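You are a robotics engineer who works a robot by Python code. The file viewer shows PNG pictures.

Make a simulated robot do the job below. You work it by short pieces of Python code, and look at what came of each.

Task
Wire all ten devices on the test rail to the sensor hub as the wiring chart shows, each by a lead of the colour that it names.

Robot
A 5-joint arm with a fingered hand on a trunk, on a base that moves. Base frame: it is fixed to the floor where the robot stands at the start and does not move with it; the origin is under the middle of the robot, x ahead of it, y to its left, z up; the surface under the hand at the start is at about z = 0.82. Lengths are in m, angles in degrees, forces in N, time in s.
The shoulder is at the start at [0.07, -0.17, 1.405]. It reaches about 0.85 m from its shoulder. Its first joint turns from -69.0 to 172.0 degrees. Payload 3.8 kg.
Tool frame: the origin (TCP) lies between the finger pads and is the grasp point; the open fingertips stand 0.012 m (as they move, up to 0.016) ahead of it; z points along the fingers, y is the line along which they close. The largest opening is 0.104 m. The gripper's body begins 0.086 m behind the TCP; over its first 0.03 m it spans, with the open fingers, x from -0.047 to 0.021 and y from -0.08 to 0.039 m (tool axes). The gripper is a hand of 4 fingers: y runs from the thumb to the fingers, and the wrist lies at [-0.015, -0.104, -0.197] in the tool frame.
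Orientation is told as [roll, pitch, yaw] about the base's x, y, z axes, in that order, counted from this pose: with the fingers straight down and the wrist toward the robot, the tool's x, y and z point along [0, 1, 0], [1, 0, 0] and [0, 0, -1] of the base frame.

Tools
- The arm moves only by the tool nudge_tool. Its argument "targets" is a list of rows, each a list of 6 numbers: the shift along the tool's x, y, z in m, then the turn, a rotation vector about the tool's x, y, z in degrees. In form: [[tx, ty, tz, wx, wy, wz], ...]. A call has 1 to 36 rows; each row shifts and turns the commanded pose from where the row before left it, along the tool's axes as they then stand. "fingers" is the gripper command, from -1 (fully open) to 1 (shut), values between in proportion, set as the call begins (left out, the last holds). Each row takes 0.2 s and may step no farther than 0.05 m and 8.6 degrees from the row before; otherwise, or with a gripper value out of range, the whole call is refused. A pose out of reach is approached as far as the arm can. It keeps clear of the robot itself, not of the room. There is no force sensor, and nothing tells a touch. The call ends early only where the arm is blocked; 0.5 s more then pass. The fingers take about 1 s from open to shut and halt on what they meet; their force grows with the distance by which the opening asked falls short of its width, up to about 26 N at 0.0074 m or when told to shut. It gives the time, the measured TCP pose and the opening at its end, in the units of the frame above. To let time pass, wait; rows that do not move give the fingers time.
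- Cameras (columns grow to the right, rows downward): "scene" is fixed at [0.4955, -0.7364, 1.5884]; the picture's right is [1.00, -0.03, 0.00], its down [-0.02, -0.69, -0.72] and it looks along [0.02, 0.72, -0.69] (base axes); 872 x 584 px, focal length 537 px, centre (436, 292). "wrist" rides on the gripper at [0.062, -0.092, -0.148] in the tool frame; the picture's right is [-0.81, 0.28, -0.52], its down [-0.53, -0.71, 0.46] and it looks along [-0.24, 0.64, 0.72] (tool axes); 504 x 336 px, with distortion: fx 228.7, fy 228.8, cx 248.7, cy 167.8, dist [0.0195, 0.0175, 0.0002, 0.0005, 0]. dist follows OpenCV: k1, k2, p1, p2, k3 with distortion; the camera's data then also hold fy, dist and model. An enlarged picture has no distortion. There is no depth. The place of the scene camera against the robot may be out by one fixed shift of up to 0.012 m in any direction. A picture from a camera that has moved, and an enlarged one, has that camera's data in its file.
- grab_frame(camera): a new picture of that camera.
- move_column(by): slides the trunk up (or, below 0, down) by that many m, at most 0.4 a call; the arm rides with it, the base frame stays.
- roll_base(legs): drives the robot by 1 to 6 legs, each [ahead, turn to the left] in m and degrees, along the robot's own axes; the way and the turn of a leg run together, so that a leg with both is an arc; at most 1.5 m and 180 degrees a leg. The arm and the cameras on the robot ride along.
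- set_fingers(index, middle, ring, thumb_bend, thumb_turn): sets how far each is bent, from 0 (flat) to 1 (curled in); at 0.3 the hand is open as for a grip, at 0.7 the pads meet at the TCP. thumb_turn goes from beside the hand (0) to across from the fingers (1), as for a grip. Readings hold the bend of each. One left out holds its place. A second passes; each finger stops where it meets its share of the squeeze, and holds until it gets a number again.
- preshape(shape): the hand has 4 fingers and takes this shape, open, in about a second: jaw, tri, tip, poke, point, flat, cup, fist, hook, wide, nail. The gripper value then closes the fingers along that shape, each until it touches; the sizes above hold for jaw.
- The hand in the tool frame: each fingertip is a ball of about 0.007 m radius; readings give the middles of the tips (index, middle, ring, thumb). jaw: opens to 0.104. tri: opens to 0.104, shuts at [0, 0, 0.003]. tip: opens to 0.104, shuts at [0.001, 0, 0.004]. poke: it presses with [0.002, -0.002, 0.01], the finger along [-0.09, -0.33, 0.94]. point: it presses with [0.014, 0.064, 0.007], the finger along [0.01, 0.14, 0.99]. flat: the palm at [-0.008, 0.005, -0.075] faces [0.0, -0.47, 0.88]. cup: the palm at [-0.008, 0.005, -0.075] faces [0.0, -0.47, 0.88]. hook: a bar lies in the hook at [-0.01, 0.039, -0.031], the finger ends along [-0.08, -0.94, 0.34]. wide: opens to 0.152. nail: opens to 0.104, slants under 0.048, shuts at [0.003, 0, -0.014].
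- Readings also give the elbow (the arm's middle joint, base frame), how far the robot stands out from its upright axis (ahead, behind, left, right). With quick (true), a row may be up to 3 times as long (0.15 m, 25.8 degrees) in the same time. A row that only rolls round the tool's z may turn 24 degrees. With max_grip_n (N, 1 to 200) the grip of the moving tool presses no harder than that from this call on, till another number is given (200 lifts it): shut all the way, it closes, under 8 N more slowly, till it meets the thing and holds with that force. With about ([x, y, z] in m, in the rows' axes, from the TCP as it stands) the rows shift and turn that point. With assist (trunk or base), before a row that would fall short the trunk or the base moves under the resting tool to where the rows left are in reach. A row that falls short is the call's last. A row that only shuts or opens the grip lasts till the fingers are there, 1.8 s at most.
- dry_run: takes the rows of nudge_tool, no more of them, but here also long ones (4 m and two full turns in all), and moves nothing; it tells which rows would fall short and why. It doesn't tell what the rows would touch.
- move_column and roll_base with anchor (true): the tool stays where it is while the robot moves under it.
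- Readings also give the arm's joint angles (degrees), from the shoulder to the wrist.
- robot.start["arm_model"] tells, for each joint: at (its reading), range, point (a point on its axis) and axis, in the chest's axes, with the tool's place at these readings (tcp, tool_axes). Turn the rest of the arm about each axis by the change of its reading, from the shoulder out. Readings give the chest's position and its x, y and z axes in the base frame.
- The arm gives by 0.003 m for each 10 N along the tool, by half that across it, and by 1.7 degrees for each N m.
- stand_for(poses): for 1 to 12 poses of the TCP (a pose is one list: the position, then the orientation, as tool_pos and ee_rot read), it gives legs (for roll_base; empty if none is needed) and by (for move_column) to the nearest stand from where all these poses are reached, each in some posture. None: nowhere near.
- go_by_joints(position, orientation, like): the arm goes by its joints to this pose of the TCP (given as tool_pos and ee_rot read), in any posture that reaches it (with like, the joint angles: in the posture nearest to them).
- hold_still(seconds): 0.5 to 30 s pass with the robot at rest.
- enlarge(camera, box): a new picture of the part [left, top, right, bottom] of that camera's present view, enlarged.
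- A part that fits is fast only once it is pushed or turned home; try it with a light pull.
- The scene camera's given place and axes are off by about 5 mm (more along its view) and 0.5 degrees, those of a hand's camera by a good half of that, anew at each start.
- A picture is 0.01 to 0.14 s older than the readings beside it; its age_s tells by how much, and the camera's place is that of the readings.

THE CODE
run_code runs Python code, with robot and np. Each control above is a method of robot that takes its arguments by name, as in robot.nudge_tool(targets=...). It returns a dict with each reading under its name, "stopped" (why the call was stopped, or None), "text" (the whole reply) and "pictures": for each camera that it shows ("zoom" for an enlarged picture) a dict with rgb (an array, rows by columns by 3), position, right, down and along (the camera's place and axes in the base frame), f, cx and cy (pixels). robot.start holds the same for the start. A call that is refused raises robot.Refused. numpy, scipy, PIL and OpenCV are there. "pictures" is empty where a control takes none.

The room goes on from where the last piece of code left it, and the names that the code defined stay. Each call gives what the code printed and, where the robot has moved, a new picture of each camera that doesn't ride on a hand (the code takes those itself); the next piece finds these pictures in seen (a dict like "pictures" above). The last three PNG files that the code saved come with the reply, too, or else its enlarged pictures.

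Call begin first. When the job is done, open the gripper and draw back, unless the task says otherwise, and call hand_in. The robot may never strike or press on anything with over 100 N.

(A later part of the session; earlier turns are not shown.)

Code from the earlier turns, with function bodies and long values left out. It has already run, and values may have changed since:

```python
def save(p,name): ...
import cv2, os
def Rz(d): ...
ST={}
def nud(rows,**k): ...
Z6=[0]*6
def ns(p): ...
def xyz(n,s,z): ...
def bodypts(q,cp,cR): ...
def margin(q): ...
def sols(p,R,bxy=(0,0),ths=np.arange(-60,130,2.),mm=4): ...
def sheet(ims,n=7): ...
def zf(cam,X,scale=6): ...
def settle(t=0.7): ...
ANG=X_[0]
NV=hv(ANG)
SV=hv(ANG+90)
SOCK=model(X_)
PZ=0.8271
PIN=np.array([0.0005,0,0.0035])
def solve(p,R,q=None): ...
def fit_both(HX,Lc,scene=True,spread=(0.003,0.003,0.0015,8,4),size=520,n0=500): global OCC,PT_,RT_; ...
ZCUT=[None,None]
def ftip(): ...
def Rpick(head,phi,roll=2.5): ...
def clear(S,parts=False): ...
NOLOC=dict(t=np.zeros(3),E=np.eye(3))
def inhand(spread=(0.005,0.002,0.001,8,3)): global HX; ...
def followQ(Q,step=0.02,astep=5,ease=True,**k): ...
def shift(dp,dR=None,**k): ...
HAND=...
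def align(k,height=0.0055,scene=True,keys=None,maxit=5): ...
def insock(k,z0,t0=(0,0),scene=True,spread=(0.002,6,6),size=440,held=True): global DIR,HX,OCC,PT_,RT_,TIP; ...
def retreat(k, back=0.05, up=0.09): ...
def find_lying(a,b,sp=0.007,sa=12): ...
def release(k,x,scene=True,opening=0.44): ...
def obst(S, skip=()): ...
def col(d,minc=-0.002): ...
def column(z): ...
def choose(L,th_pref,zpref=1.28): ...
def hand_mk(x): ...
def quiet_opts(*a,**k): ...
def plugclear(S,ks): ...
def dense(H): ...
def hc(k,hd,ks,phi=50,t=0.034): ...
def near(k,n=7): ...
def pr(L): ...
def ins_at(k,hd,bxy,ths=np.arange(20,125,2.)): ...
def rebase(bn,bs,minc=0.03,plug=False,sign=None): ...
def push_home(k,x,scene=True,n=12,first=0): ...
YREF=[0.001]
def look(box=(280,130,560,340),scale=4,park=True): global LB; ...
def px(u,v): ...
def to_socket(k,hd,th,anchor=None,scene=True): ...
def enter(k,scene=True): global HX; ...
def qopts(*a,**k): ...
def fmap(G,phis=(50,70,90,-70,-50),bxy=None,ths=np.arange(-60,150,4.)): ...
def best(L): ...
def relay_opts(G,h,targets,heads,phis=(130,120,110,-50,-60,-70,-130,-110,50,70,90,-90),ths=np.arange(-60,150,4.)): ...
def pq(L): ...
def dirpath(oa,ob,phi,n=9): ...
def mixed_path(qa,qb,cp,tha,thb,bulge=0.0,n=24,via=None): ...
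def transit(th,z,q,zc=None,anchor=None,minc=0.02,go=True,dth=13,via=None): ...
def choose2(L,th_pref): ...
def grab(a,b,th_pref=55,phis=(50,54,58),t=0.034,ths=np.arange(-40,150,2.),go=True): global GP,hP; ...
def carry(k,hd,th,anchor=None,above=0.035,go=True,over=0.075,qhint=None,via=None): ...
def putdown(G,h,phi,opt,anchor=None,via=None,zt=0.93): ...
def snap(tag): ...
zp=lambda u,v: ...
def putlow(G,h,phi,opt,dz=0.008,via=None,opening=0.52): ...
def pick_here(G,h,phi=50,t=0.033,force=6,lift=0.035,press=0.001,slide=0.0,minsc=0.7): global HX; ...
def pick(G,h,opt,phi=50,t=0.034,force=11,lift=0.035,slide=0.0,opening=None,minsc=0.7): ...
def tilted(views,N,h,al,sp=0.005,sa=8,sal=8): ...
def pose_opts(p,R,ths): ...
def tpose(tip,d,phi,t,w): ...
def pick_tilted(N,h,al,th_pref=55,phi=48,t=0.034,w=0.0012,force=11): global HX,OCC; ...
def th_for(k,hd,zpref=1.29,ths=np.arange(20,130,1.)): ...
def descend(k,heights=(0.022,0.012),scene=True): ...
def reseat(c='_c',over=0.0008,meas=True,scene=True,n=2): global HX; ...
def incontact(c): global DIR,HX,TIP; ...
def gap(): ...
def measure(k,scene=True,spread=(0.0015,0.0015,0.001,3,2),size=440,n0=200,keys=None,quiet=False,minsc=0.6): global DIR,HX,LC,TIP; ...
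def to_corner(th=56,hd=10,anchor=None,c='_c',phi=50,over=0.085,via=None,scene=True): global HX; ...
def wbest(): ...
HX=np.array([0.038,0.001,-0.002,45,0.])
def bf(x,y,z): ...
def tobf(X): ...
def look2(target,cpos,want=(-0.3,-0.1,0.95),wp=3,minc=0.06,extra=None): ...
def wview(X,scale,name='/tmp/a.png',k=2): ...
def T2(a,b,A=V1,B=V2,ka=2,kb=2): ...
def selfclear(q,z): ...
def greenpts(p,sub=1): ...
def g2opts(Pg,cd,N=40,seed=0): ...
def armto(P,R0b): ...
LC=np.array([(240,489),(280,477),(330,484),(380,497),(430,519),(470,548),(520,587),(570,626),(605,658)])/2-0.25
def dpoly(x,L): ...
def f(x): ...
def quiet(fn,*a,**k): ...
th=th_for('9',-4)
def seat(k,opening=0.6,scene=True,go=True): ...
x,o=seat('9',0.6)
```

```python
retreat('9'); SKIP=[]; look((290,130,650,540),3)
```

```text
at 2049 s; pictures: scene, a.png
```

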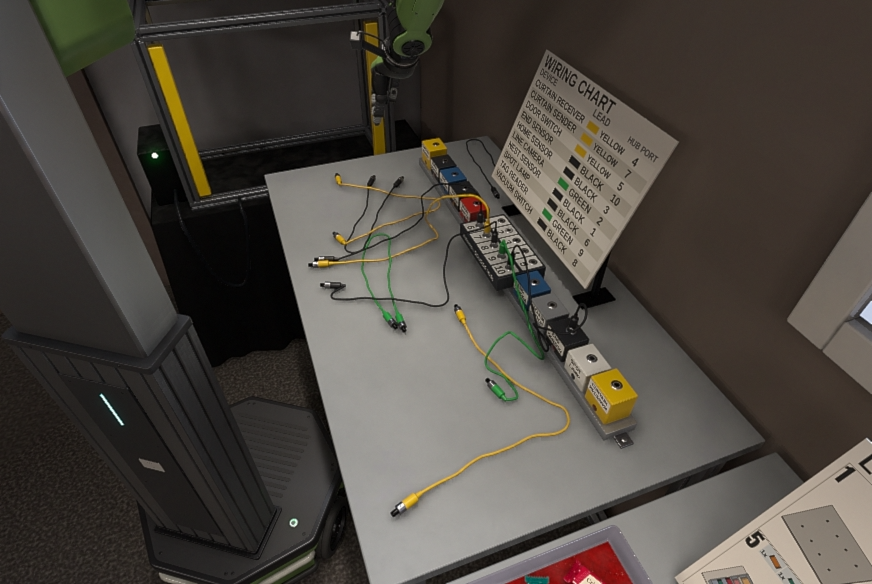

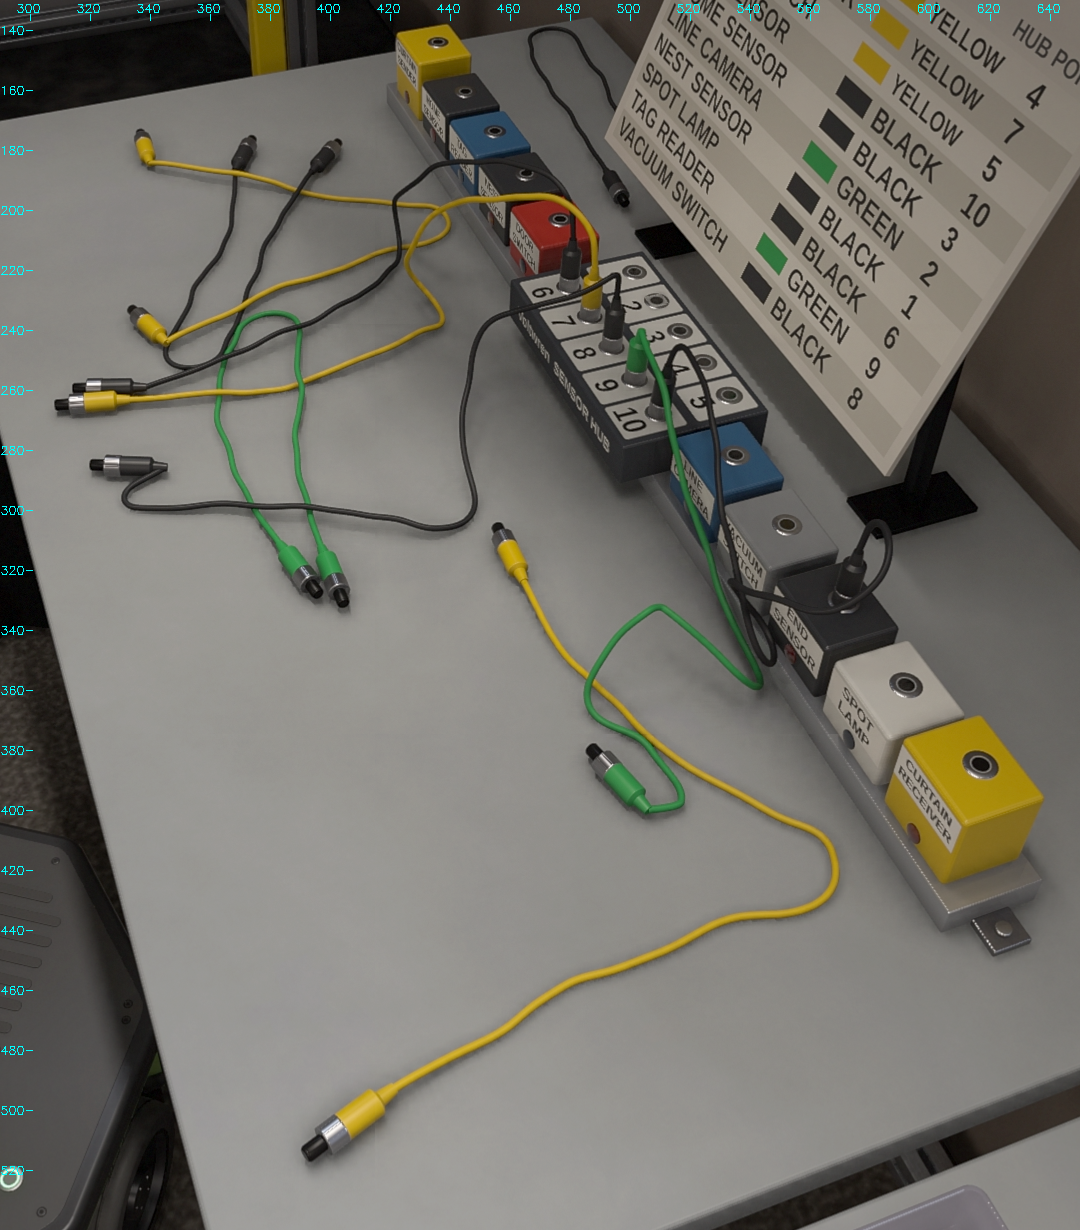

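```python
o=grab(px(590,745),px(640,800),th_pref=56,go=False)
for hd in (-10,0,10): th_for('TR',hd)
```

```text
plug [ 0.5269 -0.3728  0.8271] head 122.4 [1.9]
phi 50
  th 56 z 1.271 [-47.  69.  47.  58. 113.] m 19 g 3.2
 posture TR -10 th 92.0 z 1.287 g 2.0 [-21.  66. 101. -47.  21.]
 posture TR 0 th 89.0 z 1.243 g 1.3 [-31.  84. 105. -37.  35.]
 posture TR 10 th 88.0 z 1.263 g 1.2 [-29.  79.  99. -22.  24.]
at 2049 s; pictures: a.png
```

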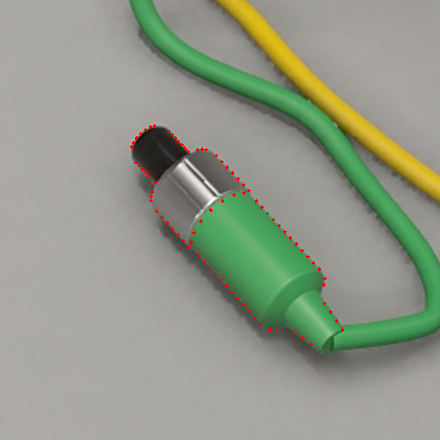

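```python
print({k:np.round(ns(SOCK[k]),4).tolist() for k in SOCK})
HR=ANG+90
def edge_pose(k,phi,roll=-7):
    g=ns(SOCK[k]); G=xyz(0.652+0.0045,g[1]-0.008,g[2]-0.001+0.00715); R=Rpick(HR,phi,roll); return G-R@PIN,R,G
def edge_opts(k,phi=48,ths=np.arange(10,140,2.)):
    p,R,G=edge_pose(k,phi); out=[]
    for th,z,q,g in sols(p,R,ST['cp'][:2],ths=ths,mm=6):
        S=bodypts(q,np.r_[ST['cp'][:2],z],Rz(th)); c=clear(S)
        if 1.16<z<1.43 and c[len(HAND):].min()>0.025 and 0.7<g<6: out.append((th,z,q,g,c[2:len(HAND)].min()))
    return out
for k in ('CR','SL','VS','LC','DS','NS','TR','HS','CS'):
    L=edge_opts(k)
    if L:
        o=choose2([l[:4] for l in L],70); print(k,'th %d..%d'%(min(l[0] for l in L),max(l[0] for l in L)),'best',o[0],'z %.3f'%o[1],np.round(o[2]),'g %.1f'%o[3],'hand clr %.3f'%L[0][4])
    else: print(k,'none')
```

```text
{'1': [0.7152, 0.0223, 0.8729], '6': [0.6612, 0.0223, 0.8729], '2': [0.7152, -0.0157, 0.8729], '7': [0.6612, -0.0157, 0.8729], '3': [0.7152, -0.0537, 0.8729], '8': [0.6612, -0.0537, 0.8729], '4': [0.7152, -0.0917, 0.8729], '9': [0.6612, -0.0917, 0.8729], '5': [0.7152, -0.1297, 0.8729], '10': [0.6612, -0.1297, 0.8729], 'CR': [0.6827, -0.4688, 0.8967], 'SL': [0.6827, -0.4008, 0.8847], 'ES': [0.6827, -0.3328, 0.8849], 'VS': [0.6827, -0.2648, 0.8849], 'LC': [0.6827, -0.1968, 0.8849], 'DS': [0.6827, 0.0894, 0.885], 'NS': [0.6827, 0.1574, 0.885], 'TR': [0.6827, 0.2254, 0.8851], 'HS': [0.6827, 0.2934, 0.8851], 'CS': [0.6827, 0.3614, 0.8972], '_c': [0.5998, -0.1485, 0.829], '_l': [0.6293, 0.384, 0.846]}
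CR none
SL th 48..58 best 56.0 z 1.228 [-31.  75.  31.  61. 125.] g 3.5 hand clr -0.004
VS th 44..94 best 64.0 z 1.367 [-28.  59.  41.  42. 113.] g 3.1 hand clr -0.002
LC th 46..72 best 64.0 z 1.383 [-27.  57.  55.  28. 111.] g 2.3 hand clr 0.008
DS th 68..72 best 70.0 z 1.213 [-30.  80. 108. -29. 137.] g 1.2 hand clr -0.004
NS th 76..76 best 76.0 z 1.191 [-31.  86. 110. -36. 147.] g 1.3 hand clr 0.009
TR th 82..84 best 84.0 z 1.200 [-32.  85. 107. -40. 150.] g 1.2 hand clr 0.009
HS th 40..92 best 82.0 z 1.383 [  6.  31.  70. -24.  88.] g 1.7 hand clr 0.008
CS th 64..100 best 64.0 z 1.250 [ 31.   7.  75. -47.  57.] g 1.3 hand clr 0.015
at 2049 s; pictures: none, as the robot has not moved
```

```python
def edge_pose(k,phi,ds=0.0,roll=-7):
    g=ns(SOCK[k]); G=xyz(0.652+0.0045,g[1]+ds,g[2]-0.001+0.00715); R=Rpick(HR,phi,roll); return G-R@PIN,R,G
def edge_opts(k,phi=50,ds=0.0,ths=np.arange(10,140,2.)):
    p,R,G=edge_pose(k,phi,ds); out=[]
    for th,z,q,g in sols(p,R,ST['cp'][:2],ths=ths,mm=6):
        S=bodypts(q,np.r_[ST['cp'][:2],z],Rz(th)); c=clear(S)
        if 1.16<z<1.43 and c[len(HAND):].min()>0.025 and 0.7<g<6: out.append((th,z,q,g,c[2:len(HAND)]))
    return out
for phi,ds in ((52,0.012),(54,0.012),(54,0.016)):
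    L=edge_opts('SL',phi,ds); o=choose2([l[:4] for l in L],56); print(phi,ds,o[0],'z %.3f'%o[1],np.round(o[2]),'g %.1f'%o[3],np.round(L[0][4][:13]*1000))
def grab(a,b,th_pref=55,phis=(50,54,58),t=0.034,ths=np.arange(-40,150,2.),go=True,opening=None,lift=0.035):
    global GP,hP
    GP,hP,o=find_lying(a,b); best_=None
    for phi in phis:
        L=qopts(GP,hP,phi,ths)
        if not L: continue
        c=choose2(L,th_pref); sc=min(margin(c[2]),12)+min(c[3],1.2)*10-abs(phi-phis[0])*0.4
        if best_ is None or sc>best_[0]: best_=(sc,phi,c)
    save(o[0],'/tmp/a.png'); assert best_,'no pick'; _,phi,opt=best_; print('phi',phi); pq([opt])
    if not go: return o
    o=pick(GP,hP,opt,phi=phi,t=t,opening=opening,lift=lift); print('w',wbest(),'gap',gap()); save(sheet(o,len(o)),'/tmp/a.png'); assert gap()>19; return o[-1:]
o=grab(px(590,745),px(640,800),th_pref=56,phis=(54,50),opening=0.56)
```

```text
52 0.012 56.0 z 1.270 [-33.  73.  39.  50. 121.] g 2.9 [16. 30. 41. 22. 36. 43. 49. 62. 15. 16. -0.  2. 32.]
54 0.012 56.0 z 1.278 [-34.  73.  41.  47. 119.] g 2.9 [16. 31. 43. 22. 36. 45. 51. 63. 17. 17.  1.  4. 34.]
54 0.016 56.0 z 1.281 [-34.  73.  42.  46. 119.] g 2.9 [16. 34. 44. 22. 36. 46. 52. 63. 20. 20.  3.  6. 34.]
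plug [ 0.5268 -0.3728  0.8271] head 122.4 [1.9]
phi 54
  th 56 z 1.286 [-48.  69.  50.  53. 110.] m 18 g 3.1
 pick offset [  0.7  -1.3 -16.8] head 121.7 [1.34]
 pick offset [ 1.3  0.5 -7.3] head 122.0 [1.55]
HX [34.3  2.6  1.1 49.7  3.1] [1.33] open 0.0112 [  0.9  12.7   3.6  -0.6 -11.6   2.8]
w 1.9 gap 24.3
at 2066 s; pictures: scene, a.png
```

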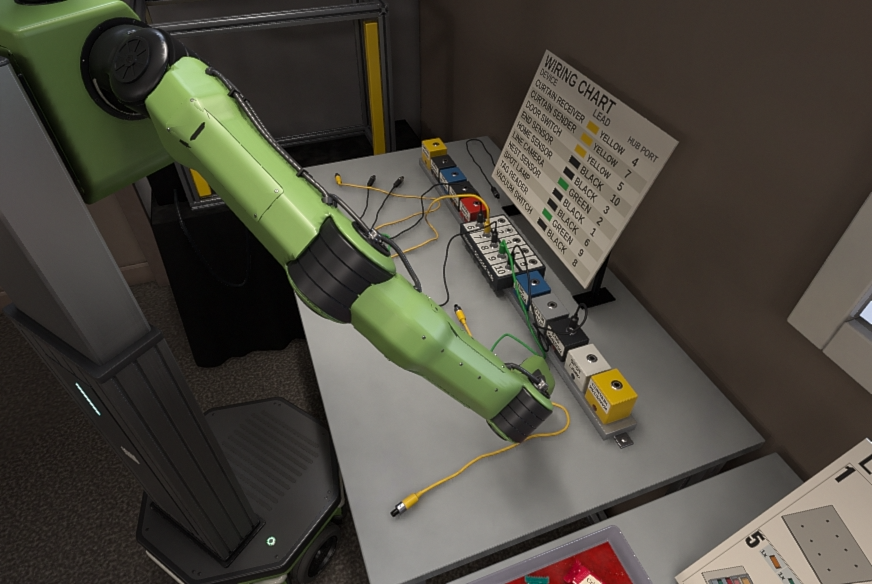

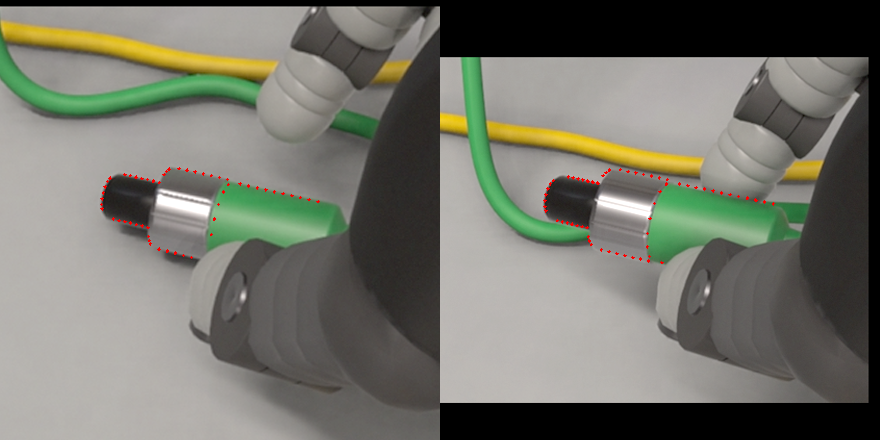

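```python
def to_edge(k,phi=54,ds=0.0,th_pref=None,above=0.03,over=0.06,via=None,scene=True):
    global EDGE
    L=edge_opts(k,phi,ds); assert L,'no posture'; th,z,q,g=choose2([l[:4] for l in L],ST['th'] if th_pref is None else th_pref); pq([(th,z,q,g)])
    zc=min(1.48,max(ST['cp'][2]+0.82+0.064+over-ST['p'][2],z+over)); transit(th,z,q,zc,minc=0.012,via=via)
    p,R,G=edge_pose(k,phi,ds); q,z=solve(p,R,q)
    if np.abs(q-ST['q']).max()>0.4: followQ([q])
    column(z+above); settle(0.5); EDGE=(k,G,phi); ZCUT[1]=None
    o=measure(k,scene=scene,spread=(0.002,0.002,0.0015,10,6),n0=500); print(' pinch-G',np.round(ns(PT_+RT_@PIN-G)*1000,1),'pitch %.1f head %.1f'%(np.degrees(np.arcsin(DIR[2])),np.degrees(np.arctan2(DIR[1],DIR[0]))),'w',wbest()); return o
o=to_edge('SL',54,0.016)
```

```text
th 56 z 1.284 [-34.  72.  42.  46. 119.] m 32 g 2.9
 transit: zc 1.398 turns 0 clear 0.063 far 0.00 n 0.53..0.66 s -0.39..-0.38 z 0.94..1.01
  loc [ 0.3  0.3 -0.2] ['VS', 'LC', '5', '4', '3'] of 5
HX [33.1  0.3 -0.8 49.3  4. ] [1.23, 0.45] | tip-sock n,s,z [-23.5  47.2  31.4] tilt [ 4.4 57. ] gap 24.3
 pinch-G [ 1.  -1.7 28. ] pitch -4.1 head 104.2 w 2.1
at 2072 s; pictures: scene, a.png
```

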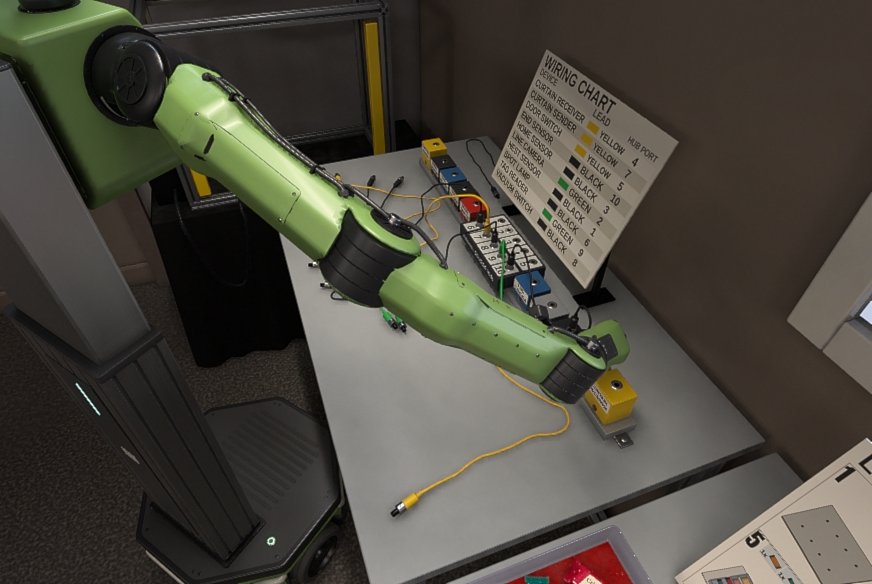

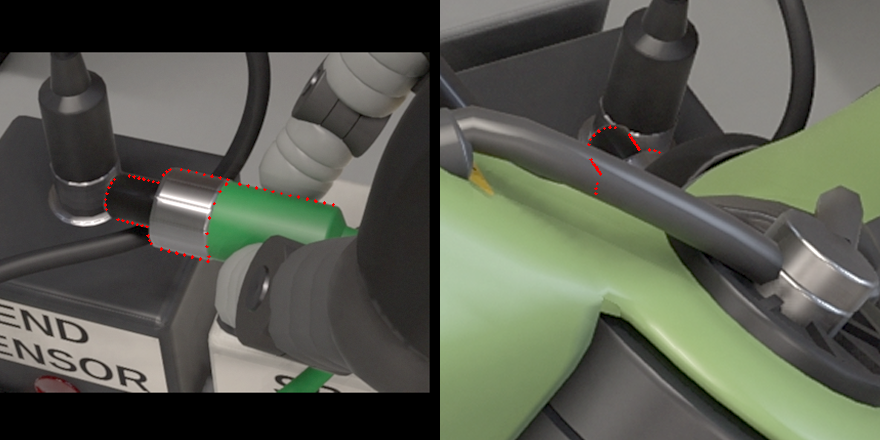

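```python
def press_edge(n=3,goal=0.7,over0=-0.0004,maxit=5):
    global HX,TIP,DIR
    k,G,phi=EDGE; e=G-(PT_+RT_@PIN); w0=wbest()
    lat=(NV*(e@NV)+SV*(e@SV))
    if np.linalg.norm(lat)>0.0012: shift(lat)
    col(e[2]+0.0045); nud([Z6]*2,fingers=1,max_grip_n=n); col(-0.0045-over0); HX[3]=phi; tot=over0
    for i in range(maxit):
        settle(0.5); HX,s,o,(TIP,DIR),vw=fit_both(HX,LC,False,(0.002,0.002,0.001,5,4),440,300); w=wbest()
        print('  over %.1f w %.1f gap %.1f'%(tot*1000,w,gap()),np.round(HX*[1000,1000,1000,1,1],1),s,ftip())
        if w<=goal or i==maxit-1: break
        d=np.clip((w-0.3)*0.0008,0.0005,0.001); col(-d); tot+=d
    nud([Z6],fingers=1,max_grip_n=12); col(0.012); col(0.02); settle(0.5)
    o2=measure(k,scene=False,spread=(0.002,0.002,0.001,5,4),n0=300,quiet=True); print(' after: w',wbest(),'gap',gap()); save(sheet(o+o2,2),'/tmp/a.png')
press_edge()
```

```text
over -0.4 w 0.5 gap 25.6 [33.3  0.2  0.4 49.4  1.9] [1.11] [  0.9  13.4   3.3   1.1 -12.2   2.7]
HX [33.2  1.9 -0.1 48.5  0.9] [0.96] | tip-sock n,s,z [-25.9  47.9  32.8] tilt [ 1.3 57. ] gap 24.4
 after: w 2.7 gap 24.4
at 2081 s; pictures: scene, a.png
```

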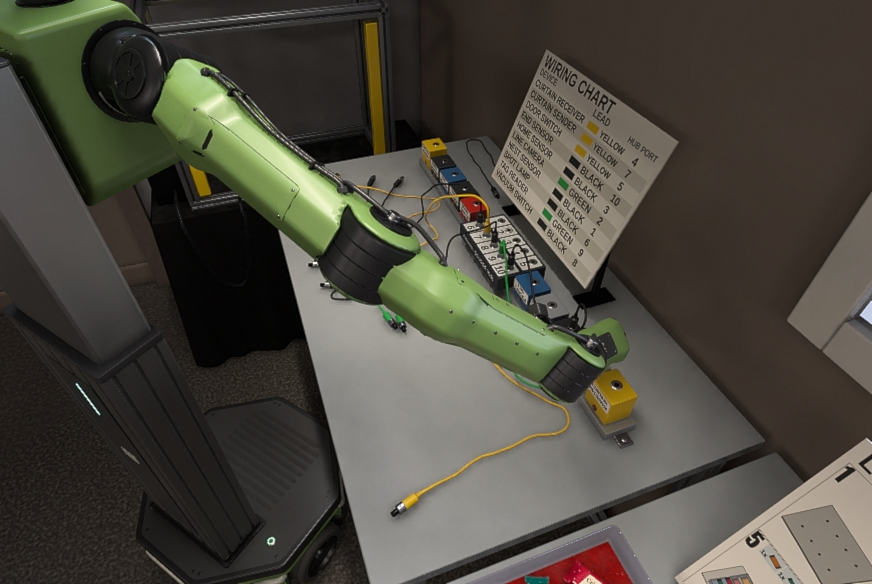

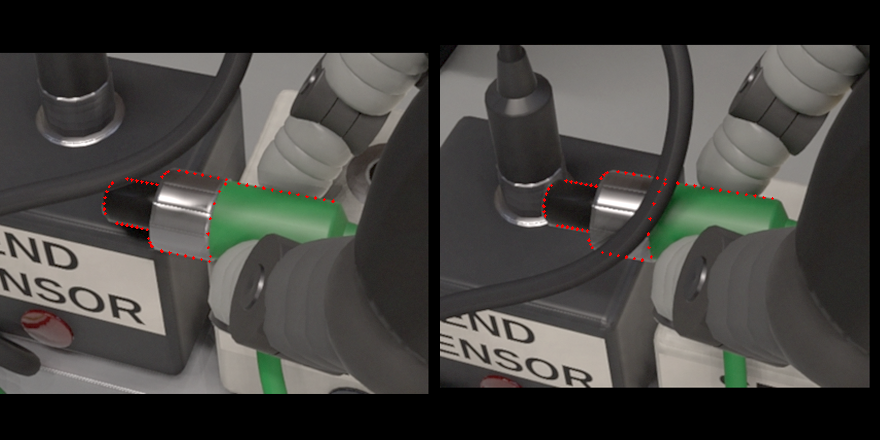

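```python
col(-0.027); nud([Z6]*2,fingers=1,max_grip_n=3); col(-0.005); settle(0.5)
for i in range(3):
    HX,s,o,(TIP,DIR),vw=fit_both(HX,LC,False,(0.002,0.002,0.001,5,4),440,300); w=wbest(); print('w %.1f gap %.1f'%(w,gap()),np.round(HX*[1000,1000,1000,1,1],1),s,ftip())
    if w<0.3: break
    col(-0.0006); settle(0.5)
nud([Z6],fingers=1,max_grip_n=12); settle(0.5); HX,s,o1,(TIP,DIR),vw=fit_both(HX,LC,False,(0.002,0.002,0.001,5,4),440,300); print('regrip w',wbest(),gap(),ftip())
col(0.003); shift(-NV*0.03); col(0.012); settle(0.5)
HX,s,o2,(TIP,DIR),vw=fit_both(HX,LC,False,(0.002,0.002,0.001,5,4),440,300); print('free w',wbest(),gap(),np.round(HX*[1000,1000,1000,1,1],1),ftip()); save(sheet(o+o1+o2,3),'/tmp/a.png')
```

```text
w 2.2 gap 25.2 [32.9  1.8  0.6 57.4 -1.7] [0.6] [  0.7  13.5   3.8   0.5 -11.7   2.1]
w 0.5 gap 25.2 [32.6  1.3  1.5 51.6 -0.9] [0.66] [  0.7  13.5   3.8   0.5 -11.7   2.1]
w -0.2 gap 25.2 [32.6  0.4  1.3 54.3  0.9] [0.56] [  0.7  13.5   3.8   0.5 -11.7   2.1]
regrip w 3.5 23.1 [  1.2  11.7   3.8  -0.2 -11.4   3.2]
free w 0.7 24.1 [32.9  3.4  1.7 64.9  0.5] [  1.2  11.7   3.8  -0.7 -12.4   2.8]
at 2092 s; pictures: scene, a.png
```

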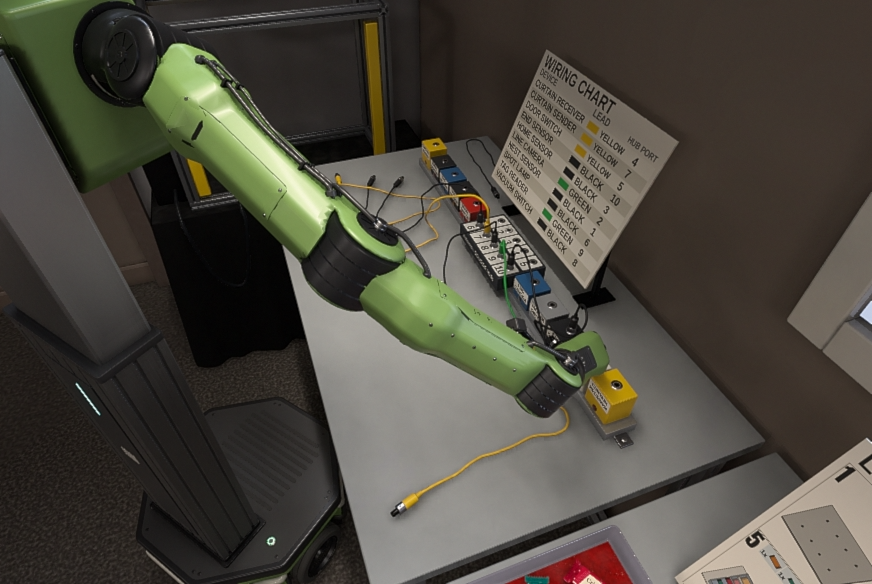

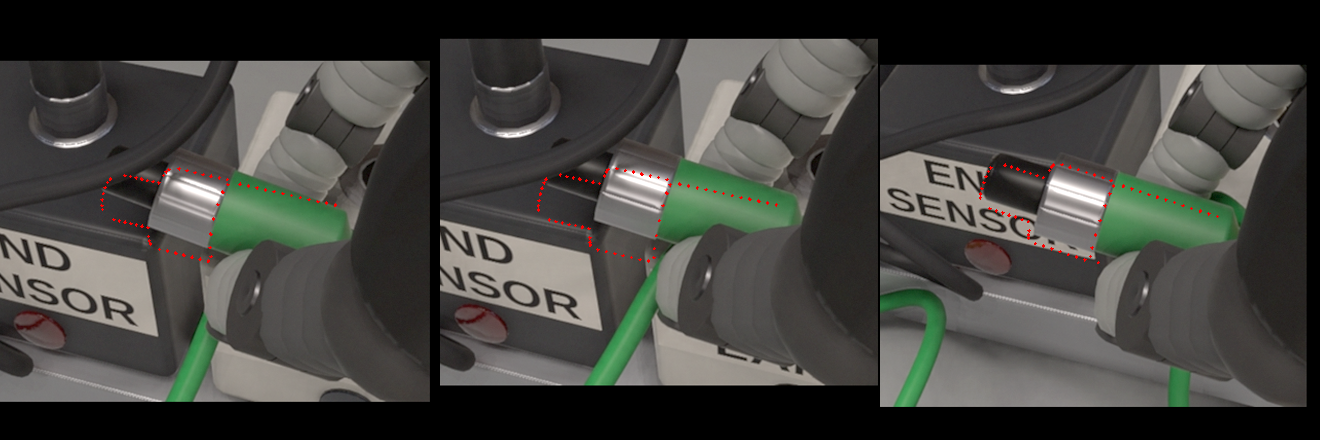

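```python
shift(-NV*0.03); col(0.03); settle(0.5)
for phi0 in (35,50,70):
    h,s,o,(tip,d),vw=fit_both(np.array([0.033,0.002,0,phi0,8.]),NOLOC,False,(0.003,0.003,0.001,15,10),440,900); print(np.round(h*[1000,1000,1000,1,1],1),s)
print(ftip()); p=zf('wrist',ST['p'],2); save(np.hstack([cv2.resize(o[0],(660,660)),cv2.resize(p['rgb'],(990,660))]),'/tmp/a.png')
```

```text
[36.7 -1.7  2.4 26.2 13.9] [1.0]
[31.8 -2.3  0.6 64.2  0.5] [1.45]
[31.7 -3.2  0.  62.3  1.7] [1.47]
[  1.2  11.7   3.8  -0.7 -12.4   2.8]
at 2096 s; pictures: scene, a.png
```

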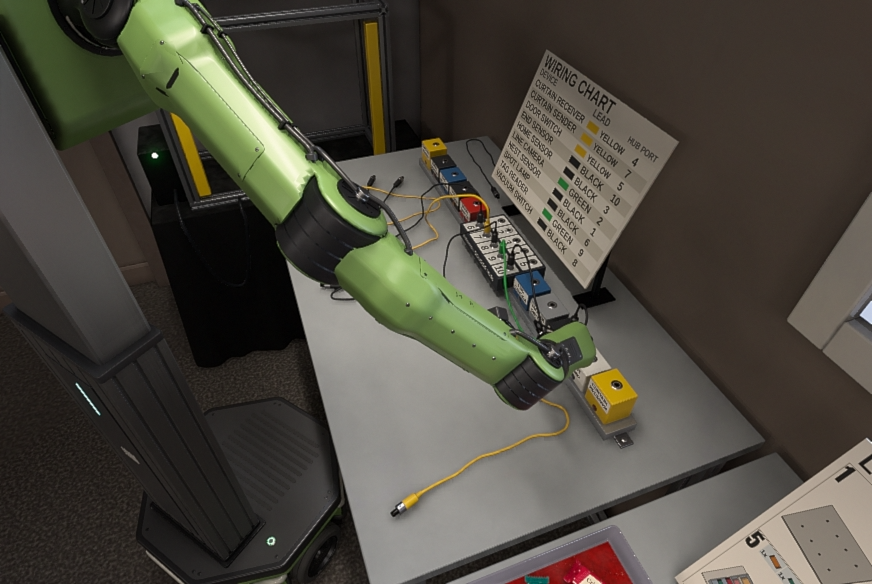

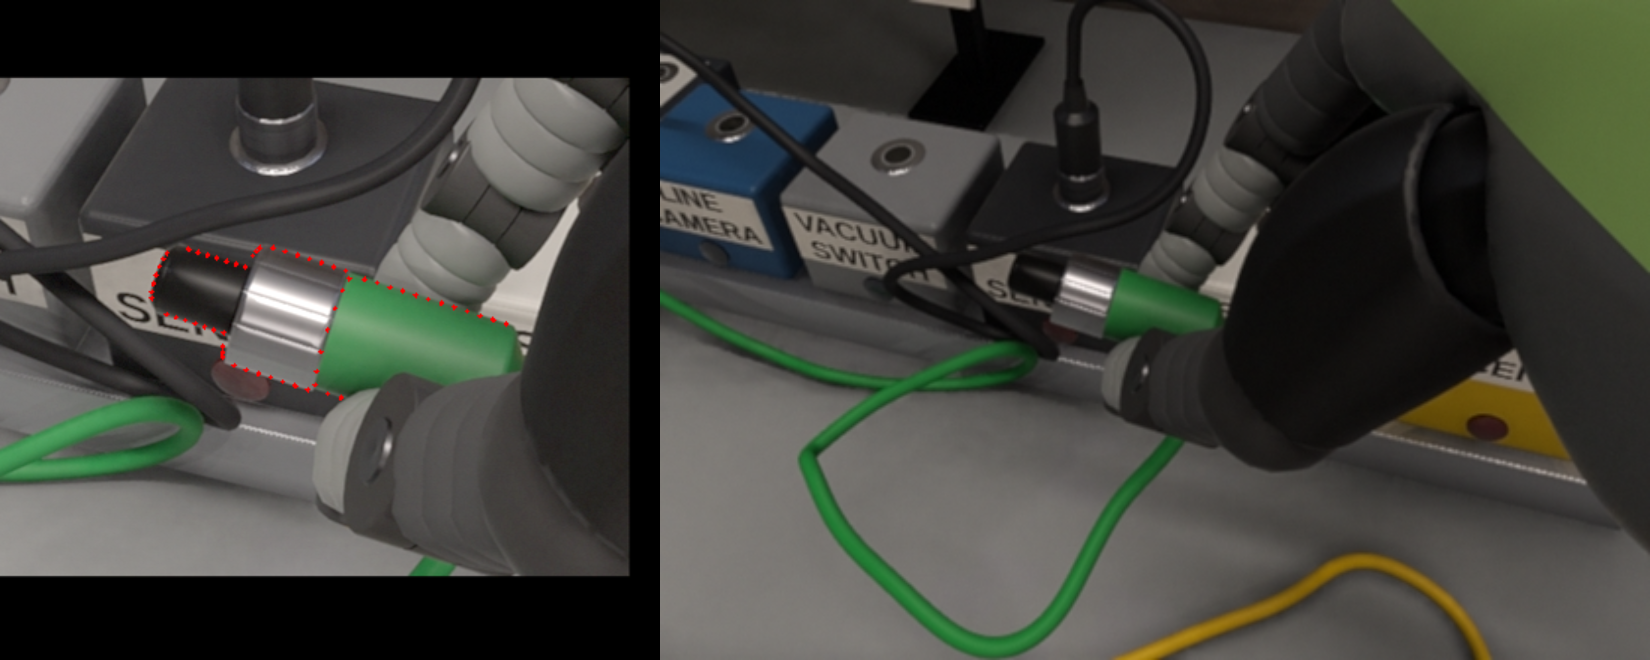

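```python
HX=h.copy()
G1_=xyz(0.44,-0.37,PZ); G2_=xyz(0.43,-0.27,PZ)
L=qopts(G1_,112,58,np.arange(40,70,2.)); opt=choose2(L,56); pq([opt]); th,z,q,_=opt
transit(th,z,q,max(z+0.06,ST['cp'][2]),minc=0.012); column(z+0.03)
L=qopts(G2_,112,58,[ST['th']]); opt=choose2(L,56); pq([opt]); th,z,q,_=opt
d=G2_-G1_
for i in range(5): shift(d/5)
settle(0.5); print(np.round(ns(ST['p']),3),gap()); p=zf('wrist',ST['p'],1.3); save(cv2.resize(p['rgb'],None,fx=2,fy=2),'/tmp/a.png')
```

```text
th 52 z 1.377 [-48.  56.  62.  34. 100.] m 18 g 2.6
 transit: zc 1.437 turns 1 clear 0.059 far 0.00 n 0.44..0.60 s -0.40..-0.36 z 0.89..0.97
  th 51 z 1.386 [-48.  53.  82.  14.  96.] m 17 g 2.1
[ 0.429 -0.272  0.858] 24.1
at 2110 s; pictures: scene, a.png
```

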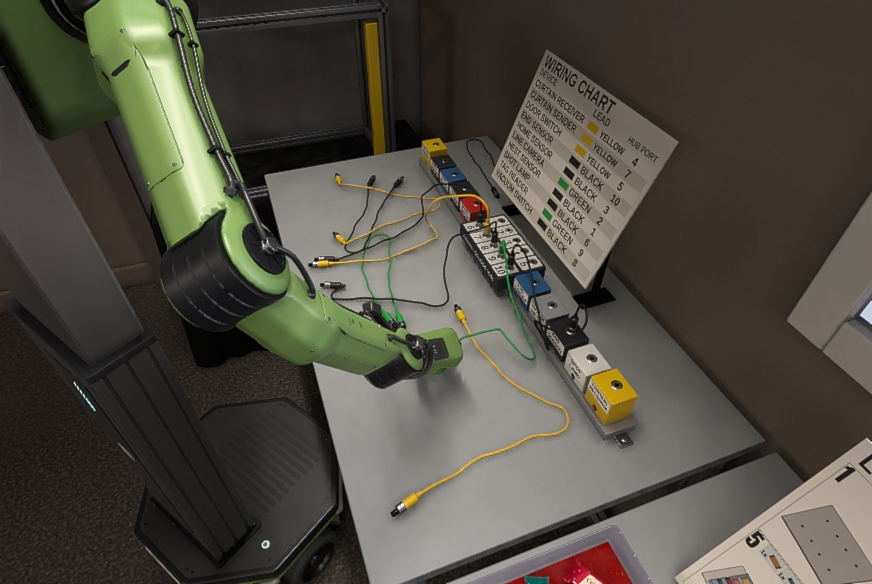

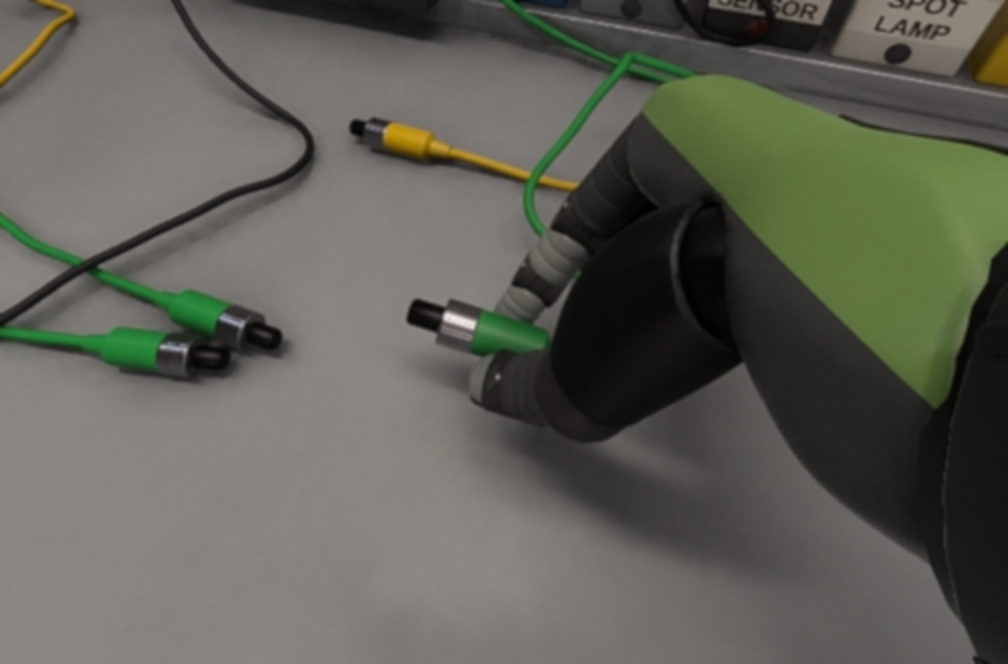

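```python
q,z=solve(G2_-Rpick(112,50)@PIN,Rpick(112,50)); followQ([q]); column(z+0.004); nud([Z6]*3,fingers=0.52); col(0.015); settle(0.5)
o=pick_here(G2_,112,phi=50,t=0.034,force=11); o=o[:1]+inhand(); print('w',wbest(),gap()); save(sheet(o,len(o)),'/tmp/a.png')
```

```text
pick offset [  1.6  -3.8 -16.7] head 122.6 [1.21]
 pick offset [ 1.1  0.7 -7.8] head 122.7 [1.64]
HX [33.8  2.4 -0.3 46.9 -0.1] [1.73] open 0.0153 [  1.8  12.8   2.8  -0.4 -13.1   2.2]
w 2.6 25.9
at 2124 s; pictures: scene, a.png
```

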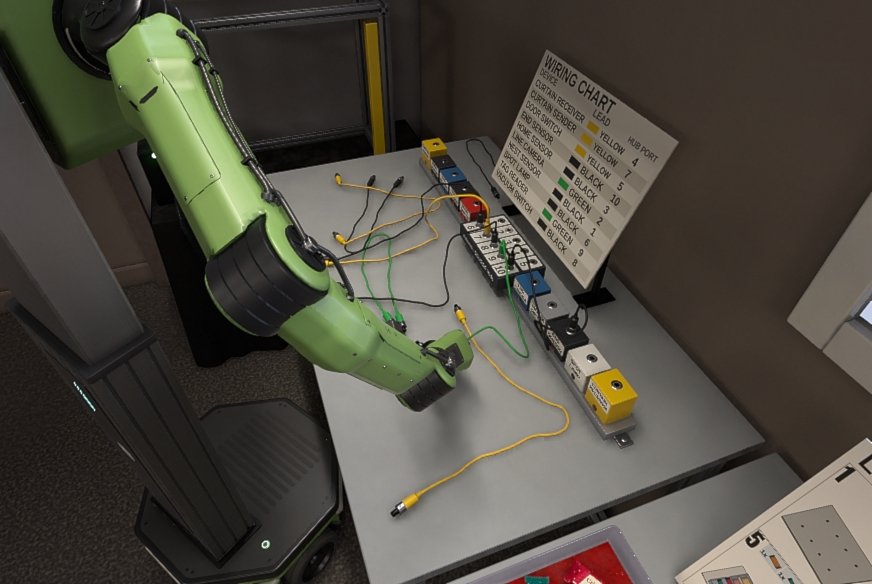

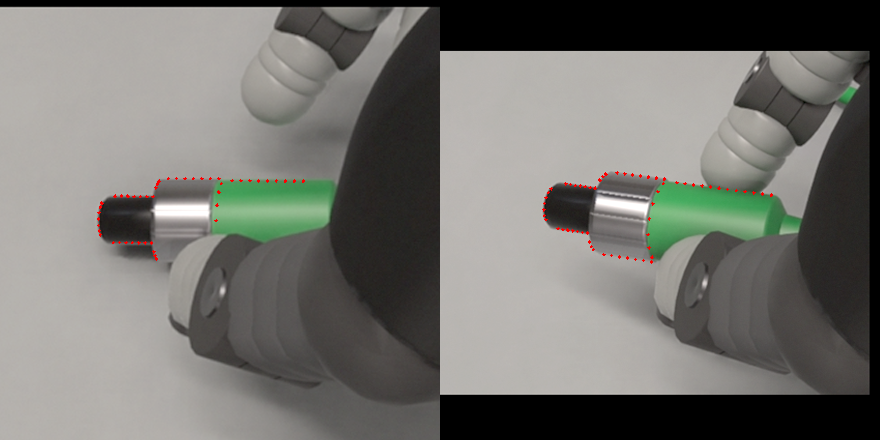

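```python
th=th_for('_c',10); o=to_corner(th,10,phi=48); print(wbest(),gap()); save(sheet(o,len(o)),'/tmp/b.png'); look((400,200,600,400),4,park=False)
```

```text
posture _c 10 th 55.0 z 1.289 g 1.9 [-40.  73.  97.  10.   0.]
 transit: zc 1.430 turns 1 clear 0.069 far 0.00 n 0.43..0.60 s -0.28..-0.15 z 0.92..1.00
  loc [-0.7  1.6 -0.9] ['LC', '5'] of 2
HX [34.4  3.6  0.2 46.   0.9] [1.17, 0.76] | tip-sock n,s,z [ 1.4  0.6 27.1] tilt [1.6 1.5] gap 26.5
2.7 26.5
at 2135 s; pictures: scene, b.png, a.png
```

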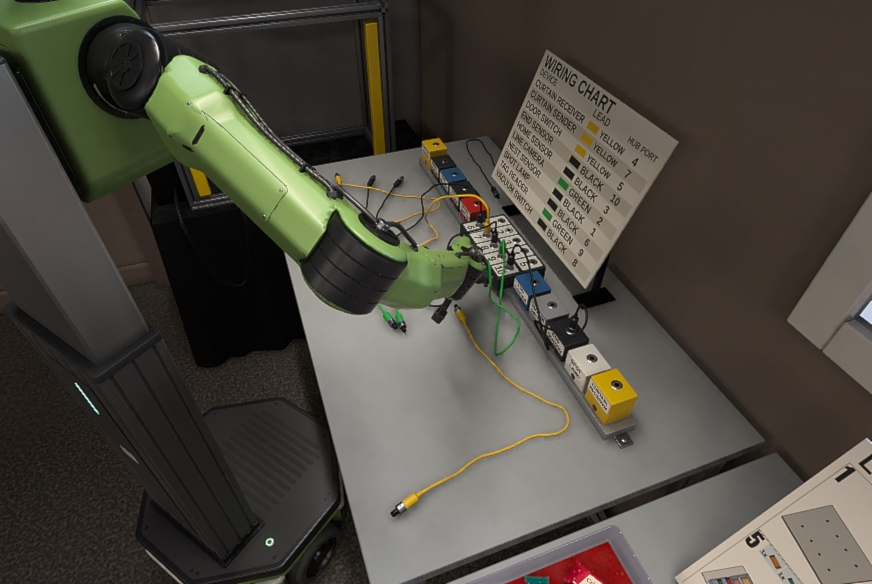

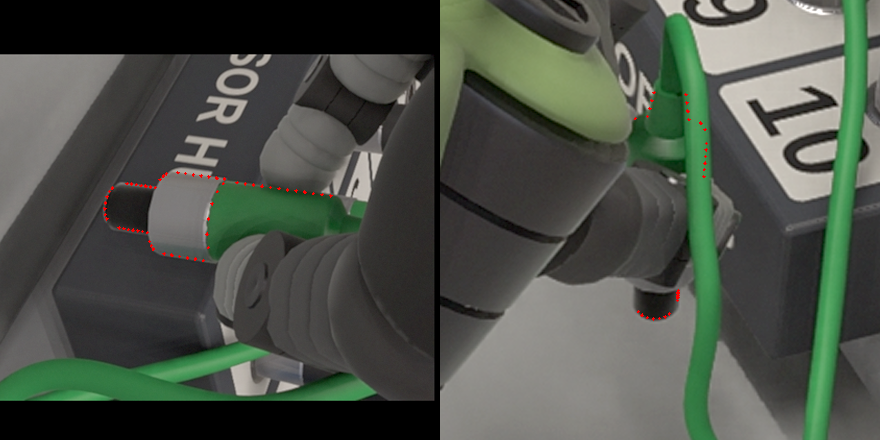

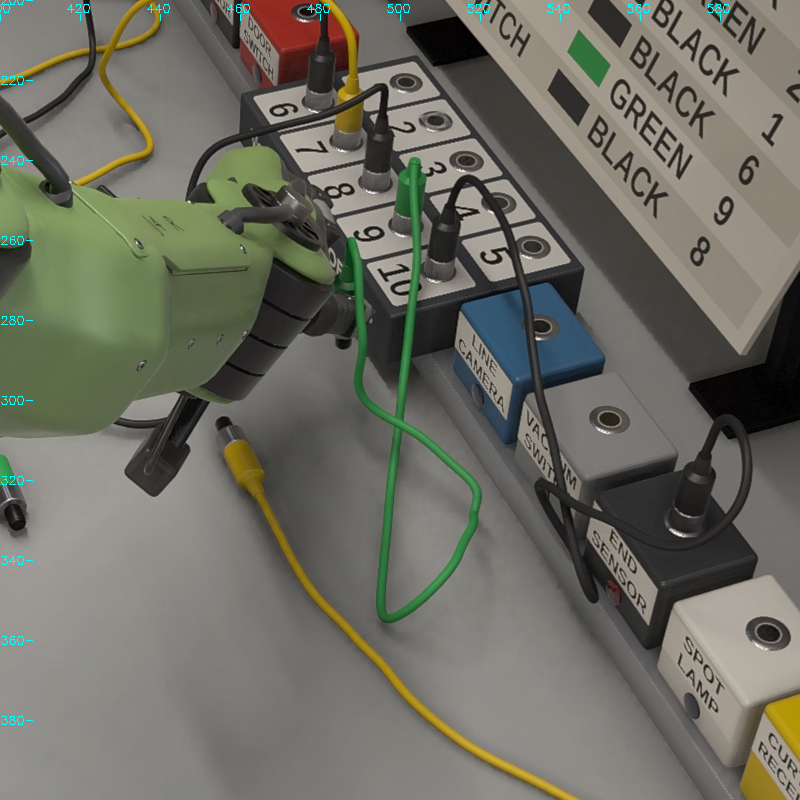

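```python
o=reseat('_c',over=0.0015,n=3); print(wbest(),gap(),ftip()); save(sheet(o,len(o)),'/tmp/b.png')
if -1.5<wbest()<1.6:
    th=th_for('TR',-5); col(0.06); shift(-NV*0.03); carry('TR',-5,th,over=0.11,via=xyz(0.56,0.04,1)); ZCUT[1]=None
    o=measure('TR',spread=(0.002,0.002,0.0015,10,5),n0=500); print(wbest(),gap()); save(sheet(o,len(o)),'/tmp/c.png'); look((380,130,600,380),4,park=False)
```

```text
reseat 13.1 7.5
  loc [-0.2  2.  -0.9] ['LC', '5'] of 2
HX [36.6  1.5  1.1 46.9 -2.5] [1.23, 0.77] | tip-sock n,s,z [ 3.7 -0.  28.6] tilt [ 1.4 -2. ] gap 26.1
-0.5 26.1 [  1.2  12.6   3.5  -1.3 -13.5   3.8]
 posture TR -5 th 90.0 z 1.251 g 1.4 [-33.  86. 105. -40.  44.]
 transit: zc 1.366 turns 3 clear 0.044 far 0.00 n 0.55..0.68 s -0.15..0.23 z 0.92..1.04
  loc [-0.8  0.4  0.2] ['TR', 'NS', 'HS', 'CS'] of 4
HX [35.7  0.2  0.1 44.7 -1.7] [1.17, 1.21] | tip-sock n,s,z [-0.7 -0.9 34. ] tilt [1.9 0.9] gap 26.1
-0.5 26.1
at 2163 s; pictures: scene, b.png, c.png, a.png
```

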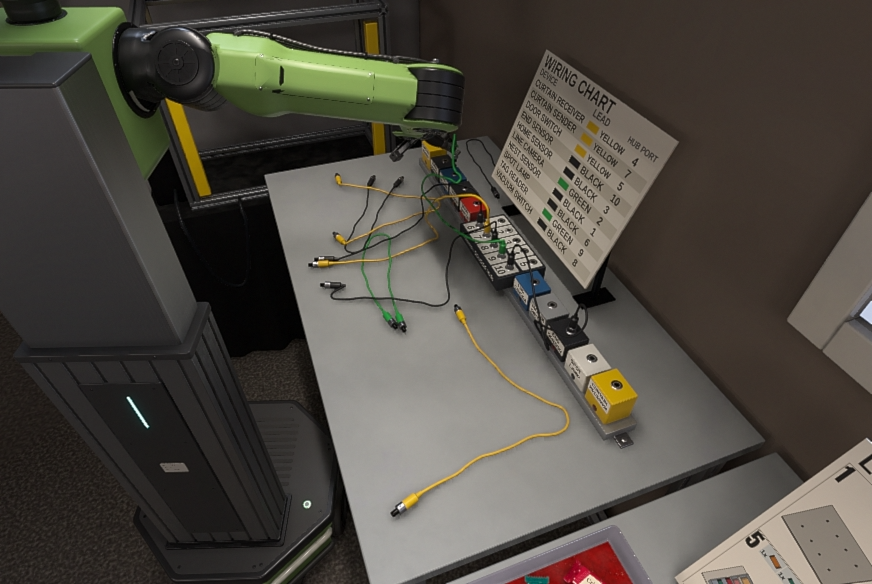

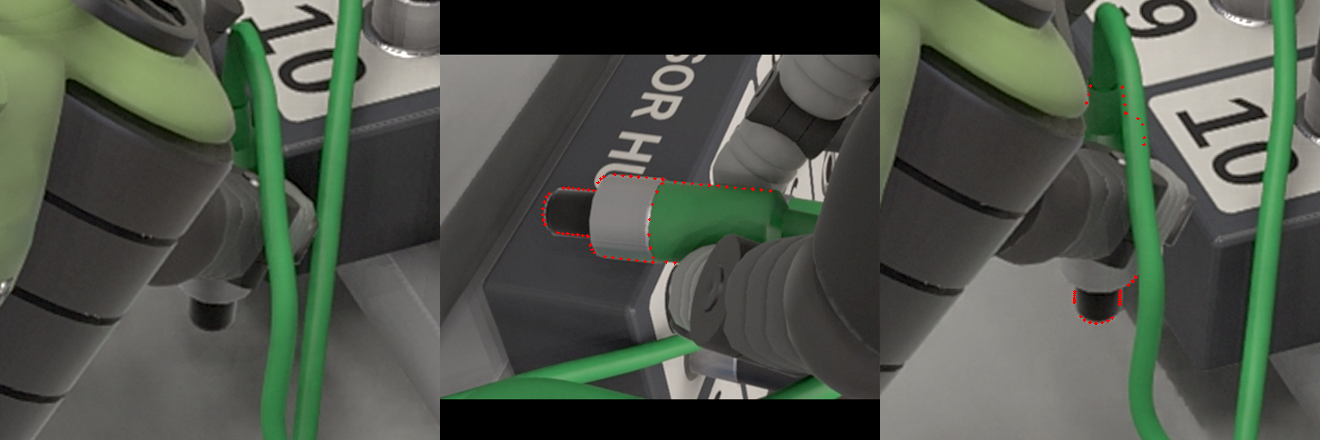

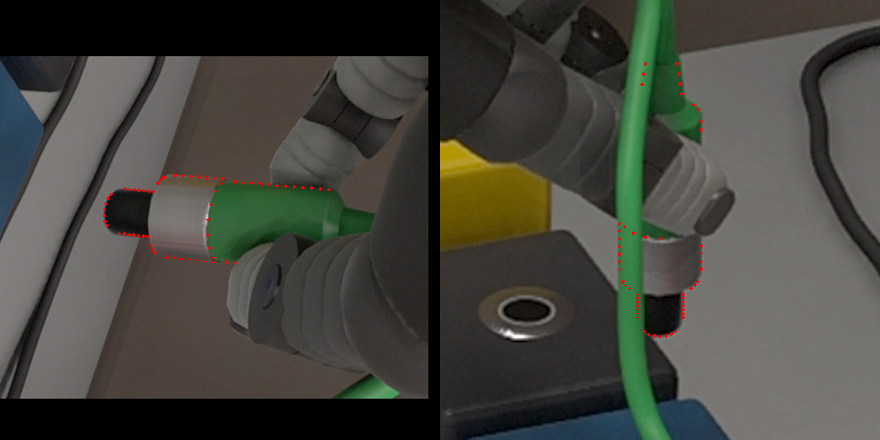

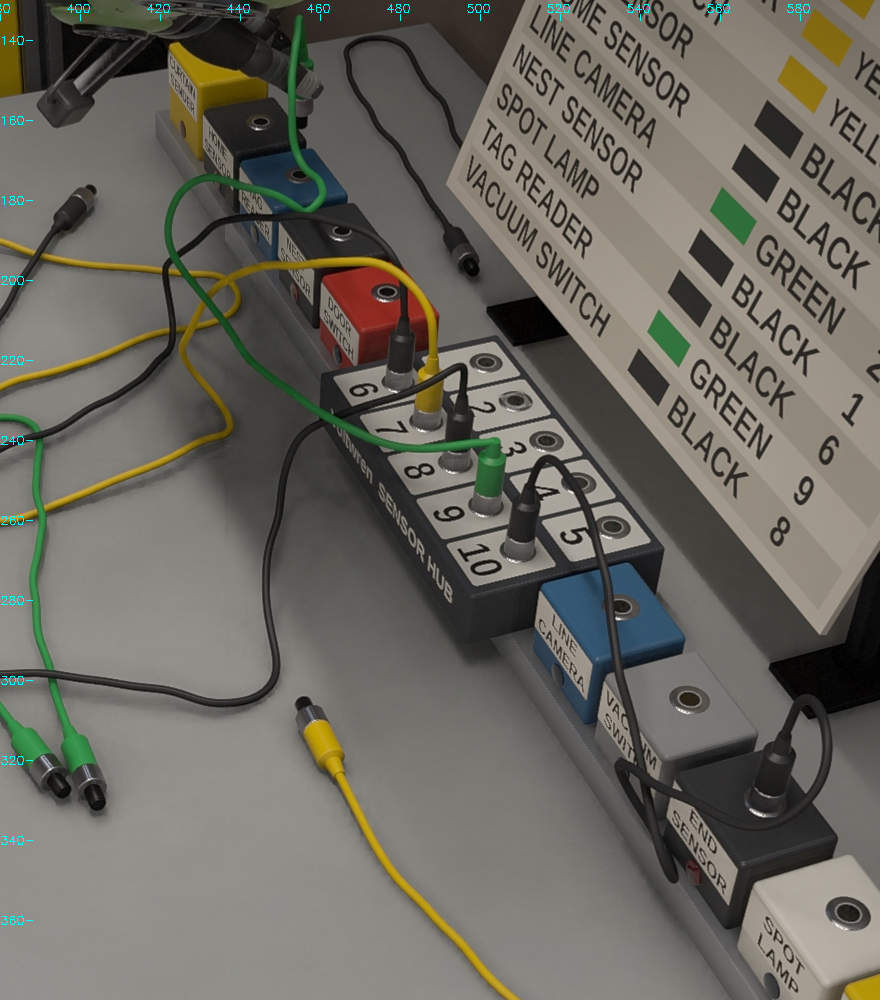

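```python
def finish(k,opening=0.5,scene=True):
    o=descend(k,scene=scene); nud([Z6],fingers=1,max_grip_n=200); settle(0.5); o=measure(k,quiet=True,scene=scene); o=align(k,height=0.004,scene=scene) or o; print('aligned: w',wbest(),gap(),ftip())
    e=ns(TIP-SOCK[k]); save(sheet(o,len(o)),'/tmp/b.png'); assert np.linalg.norm(e[:2])<0.001 and -2.2<wbest()<1.8
    return seat(k,opening,scene=scene)
x,o=finish('TR')
```

```text
HX [35.8  0.2  0.1 44.  -1.4] [1.24, 0.99] | tip-sock n,s,z [ 0.2  0.6 22. ] tilt [2.7 1.3] gap 26.1
HX [35.6  0.3  0.1 45.1 -1.9] [1.38, 1.18] | tip-sock n,s,z [ 0.3 -0.4 12.5] tilt [-1.2 -0.8] gap 26.1
HX [36.  -0.4  0.3 45.3 -4.5] [1.49, 1.15] | tip-sock n,s,z [-0.6 -1.8 12.2] tilt [-1.4 -3.3] gap 23.7
HX [35.8 -0.3  0.1 45.1 -4. ] [1.21, 0.84] | tip-sock n,s,z [-0.7  0.5  3.7] tilt [0.2 0.6] gap 23.7
HX [35.9 -0.2  0.2 45.1 -4.1] [1.26, 0.93] | tip-sock n,s,z [0.3 0.8 4.6] tilt [0.1 0.6] gap 23.7
HX [36.3 -0.   0.3 46.  -4.9] [1.21, 0.88] | tip-sock n,s,z [ 0.  -0.1  3. ] tilt [-0.7 -0.2] gap 23.7
aligned: w -0.2 23.7 [  1.8  12.    3.6  -0.5 -11.7   3.3]
TR depth 2.3 tilt n -1.7 s -1.1 [0.89, 0.74] HX [36.2  0.4  0.9 46.8 -5.9] tool [-1.3 -0.1 36.7] [  1.8  12.    3.6  -0.5 -11.7   3.3]
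TR depth 2.5 tilt n -2.2 s -1.7 [0.89, 0.75] HX [31.6  1.4  1.6 46.9 -6.6] tool [-2.5 -0.5 32. ] [ 2.2 10.3  4.3 -5.1 -9.3  2.7]
at 2175 s; pictures: scene, b.png, a.png
```

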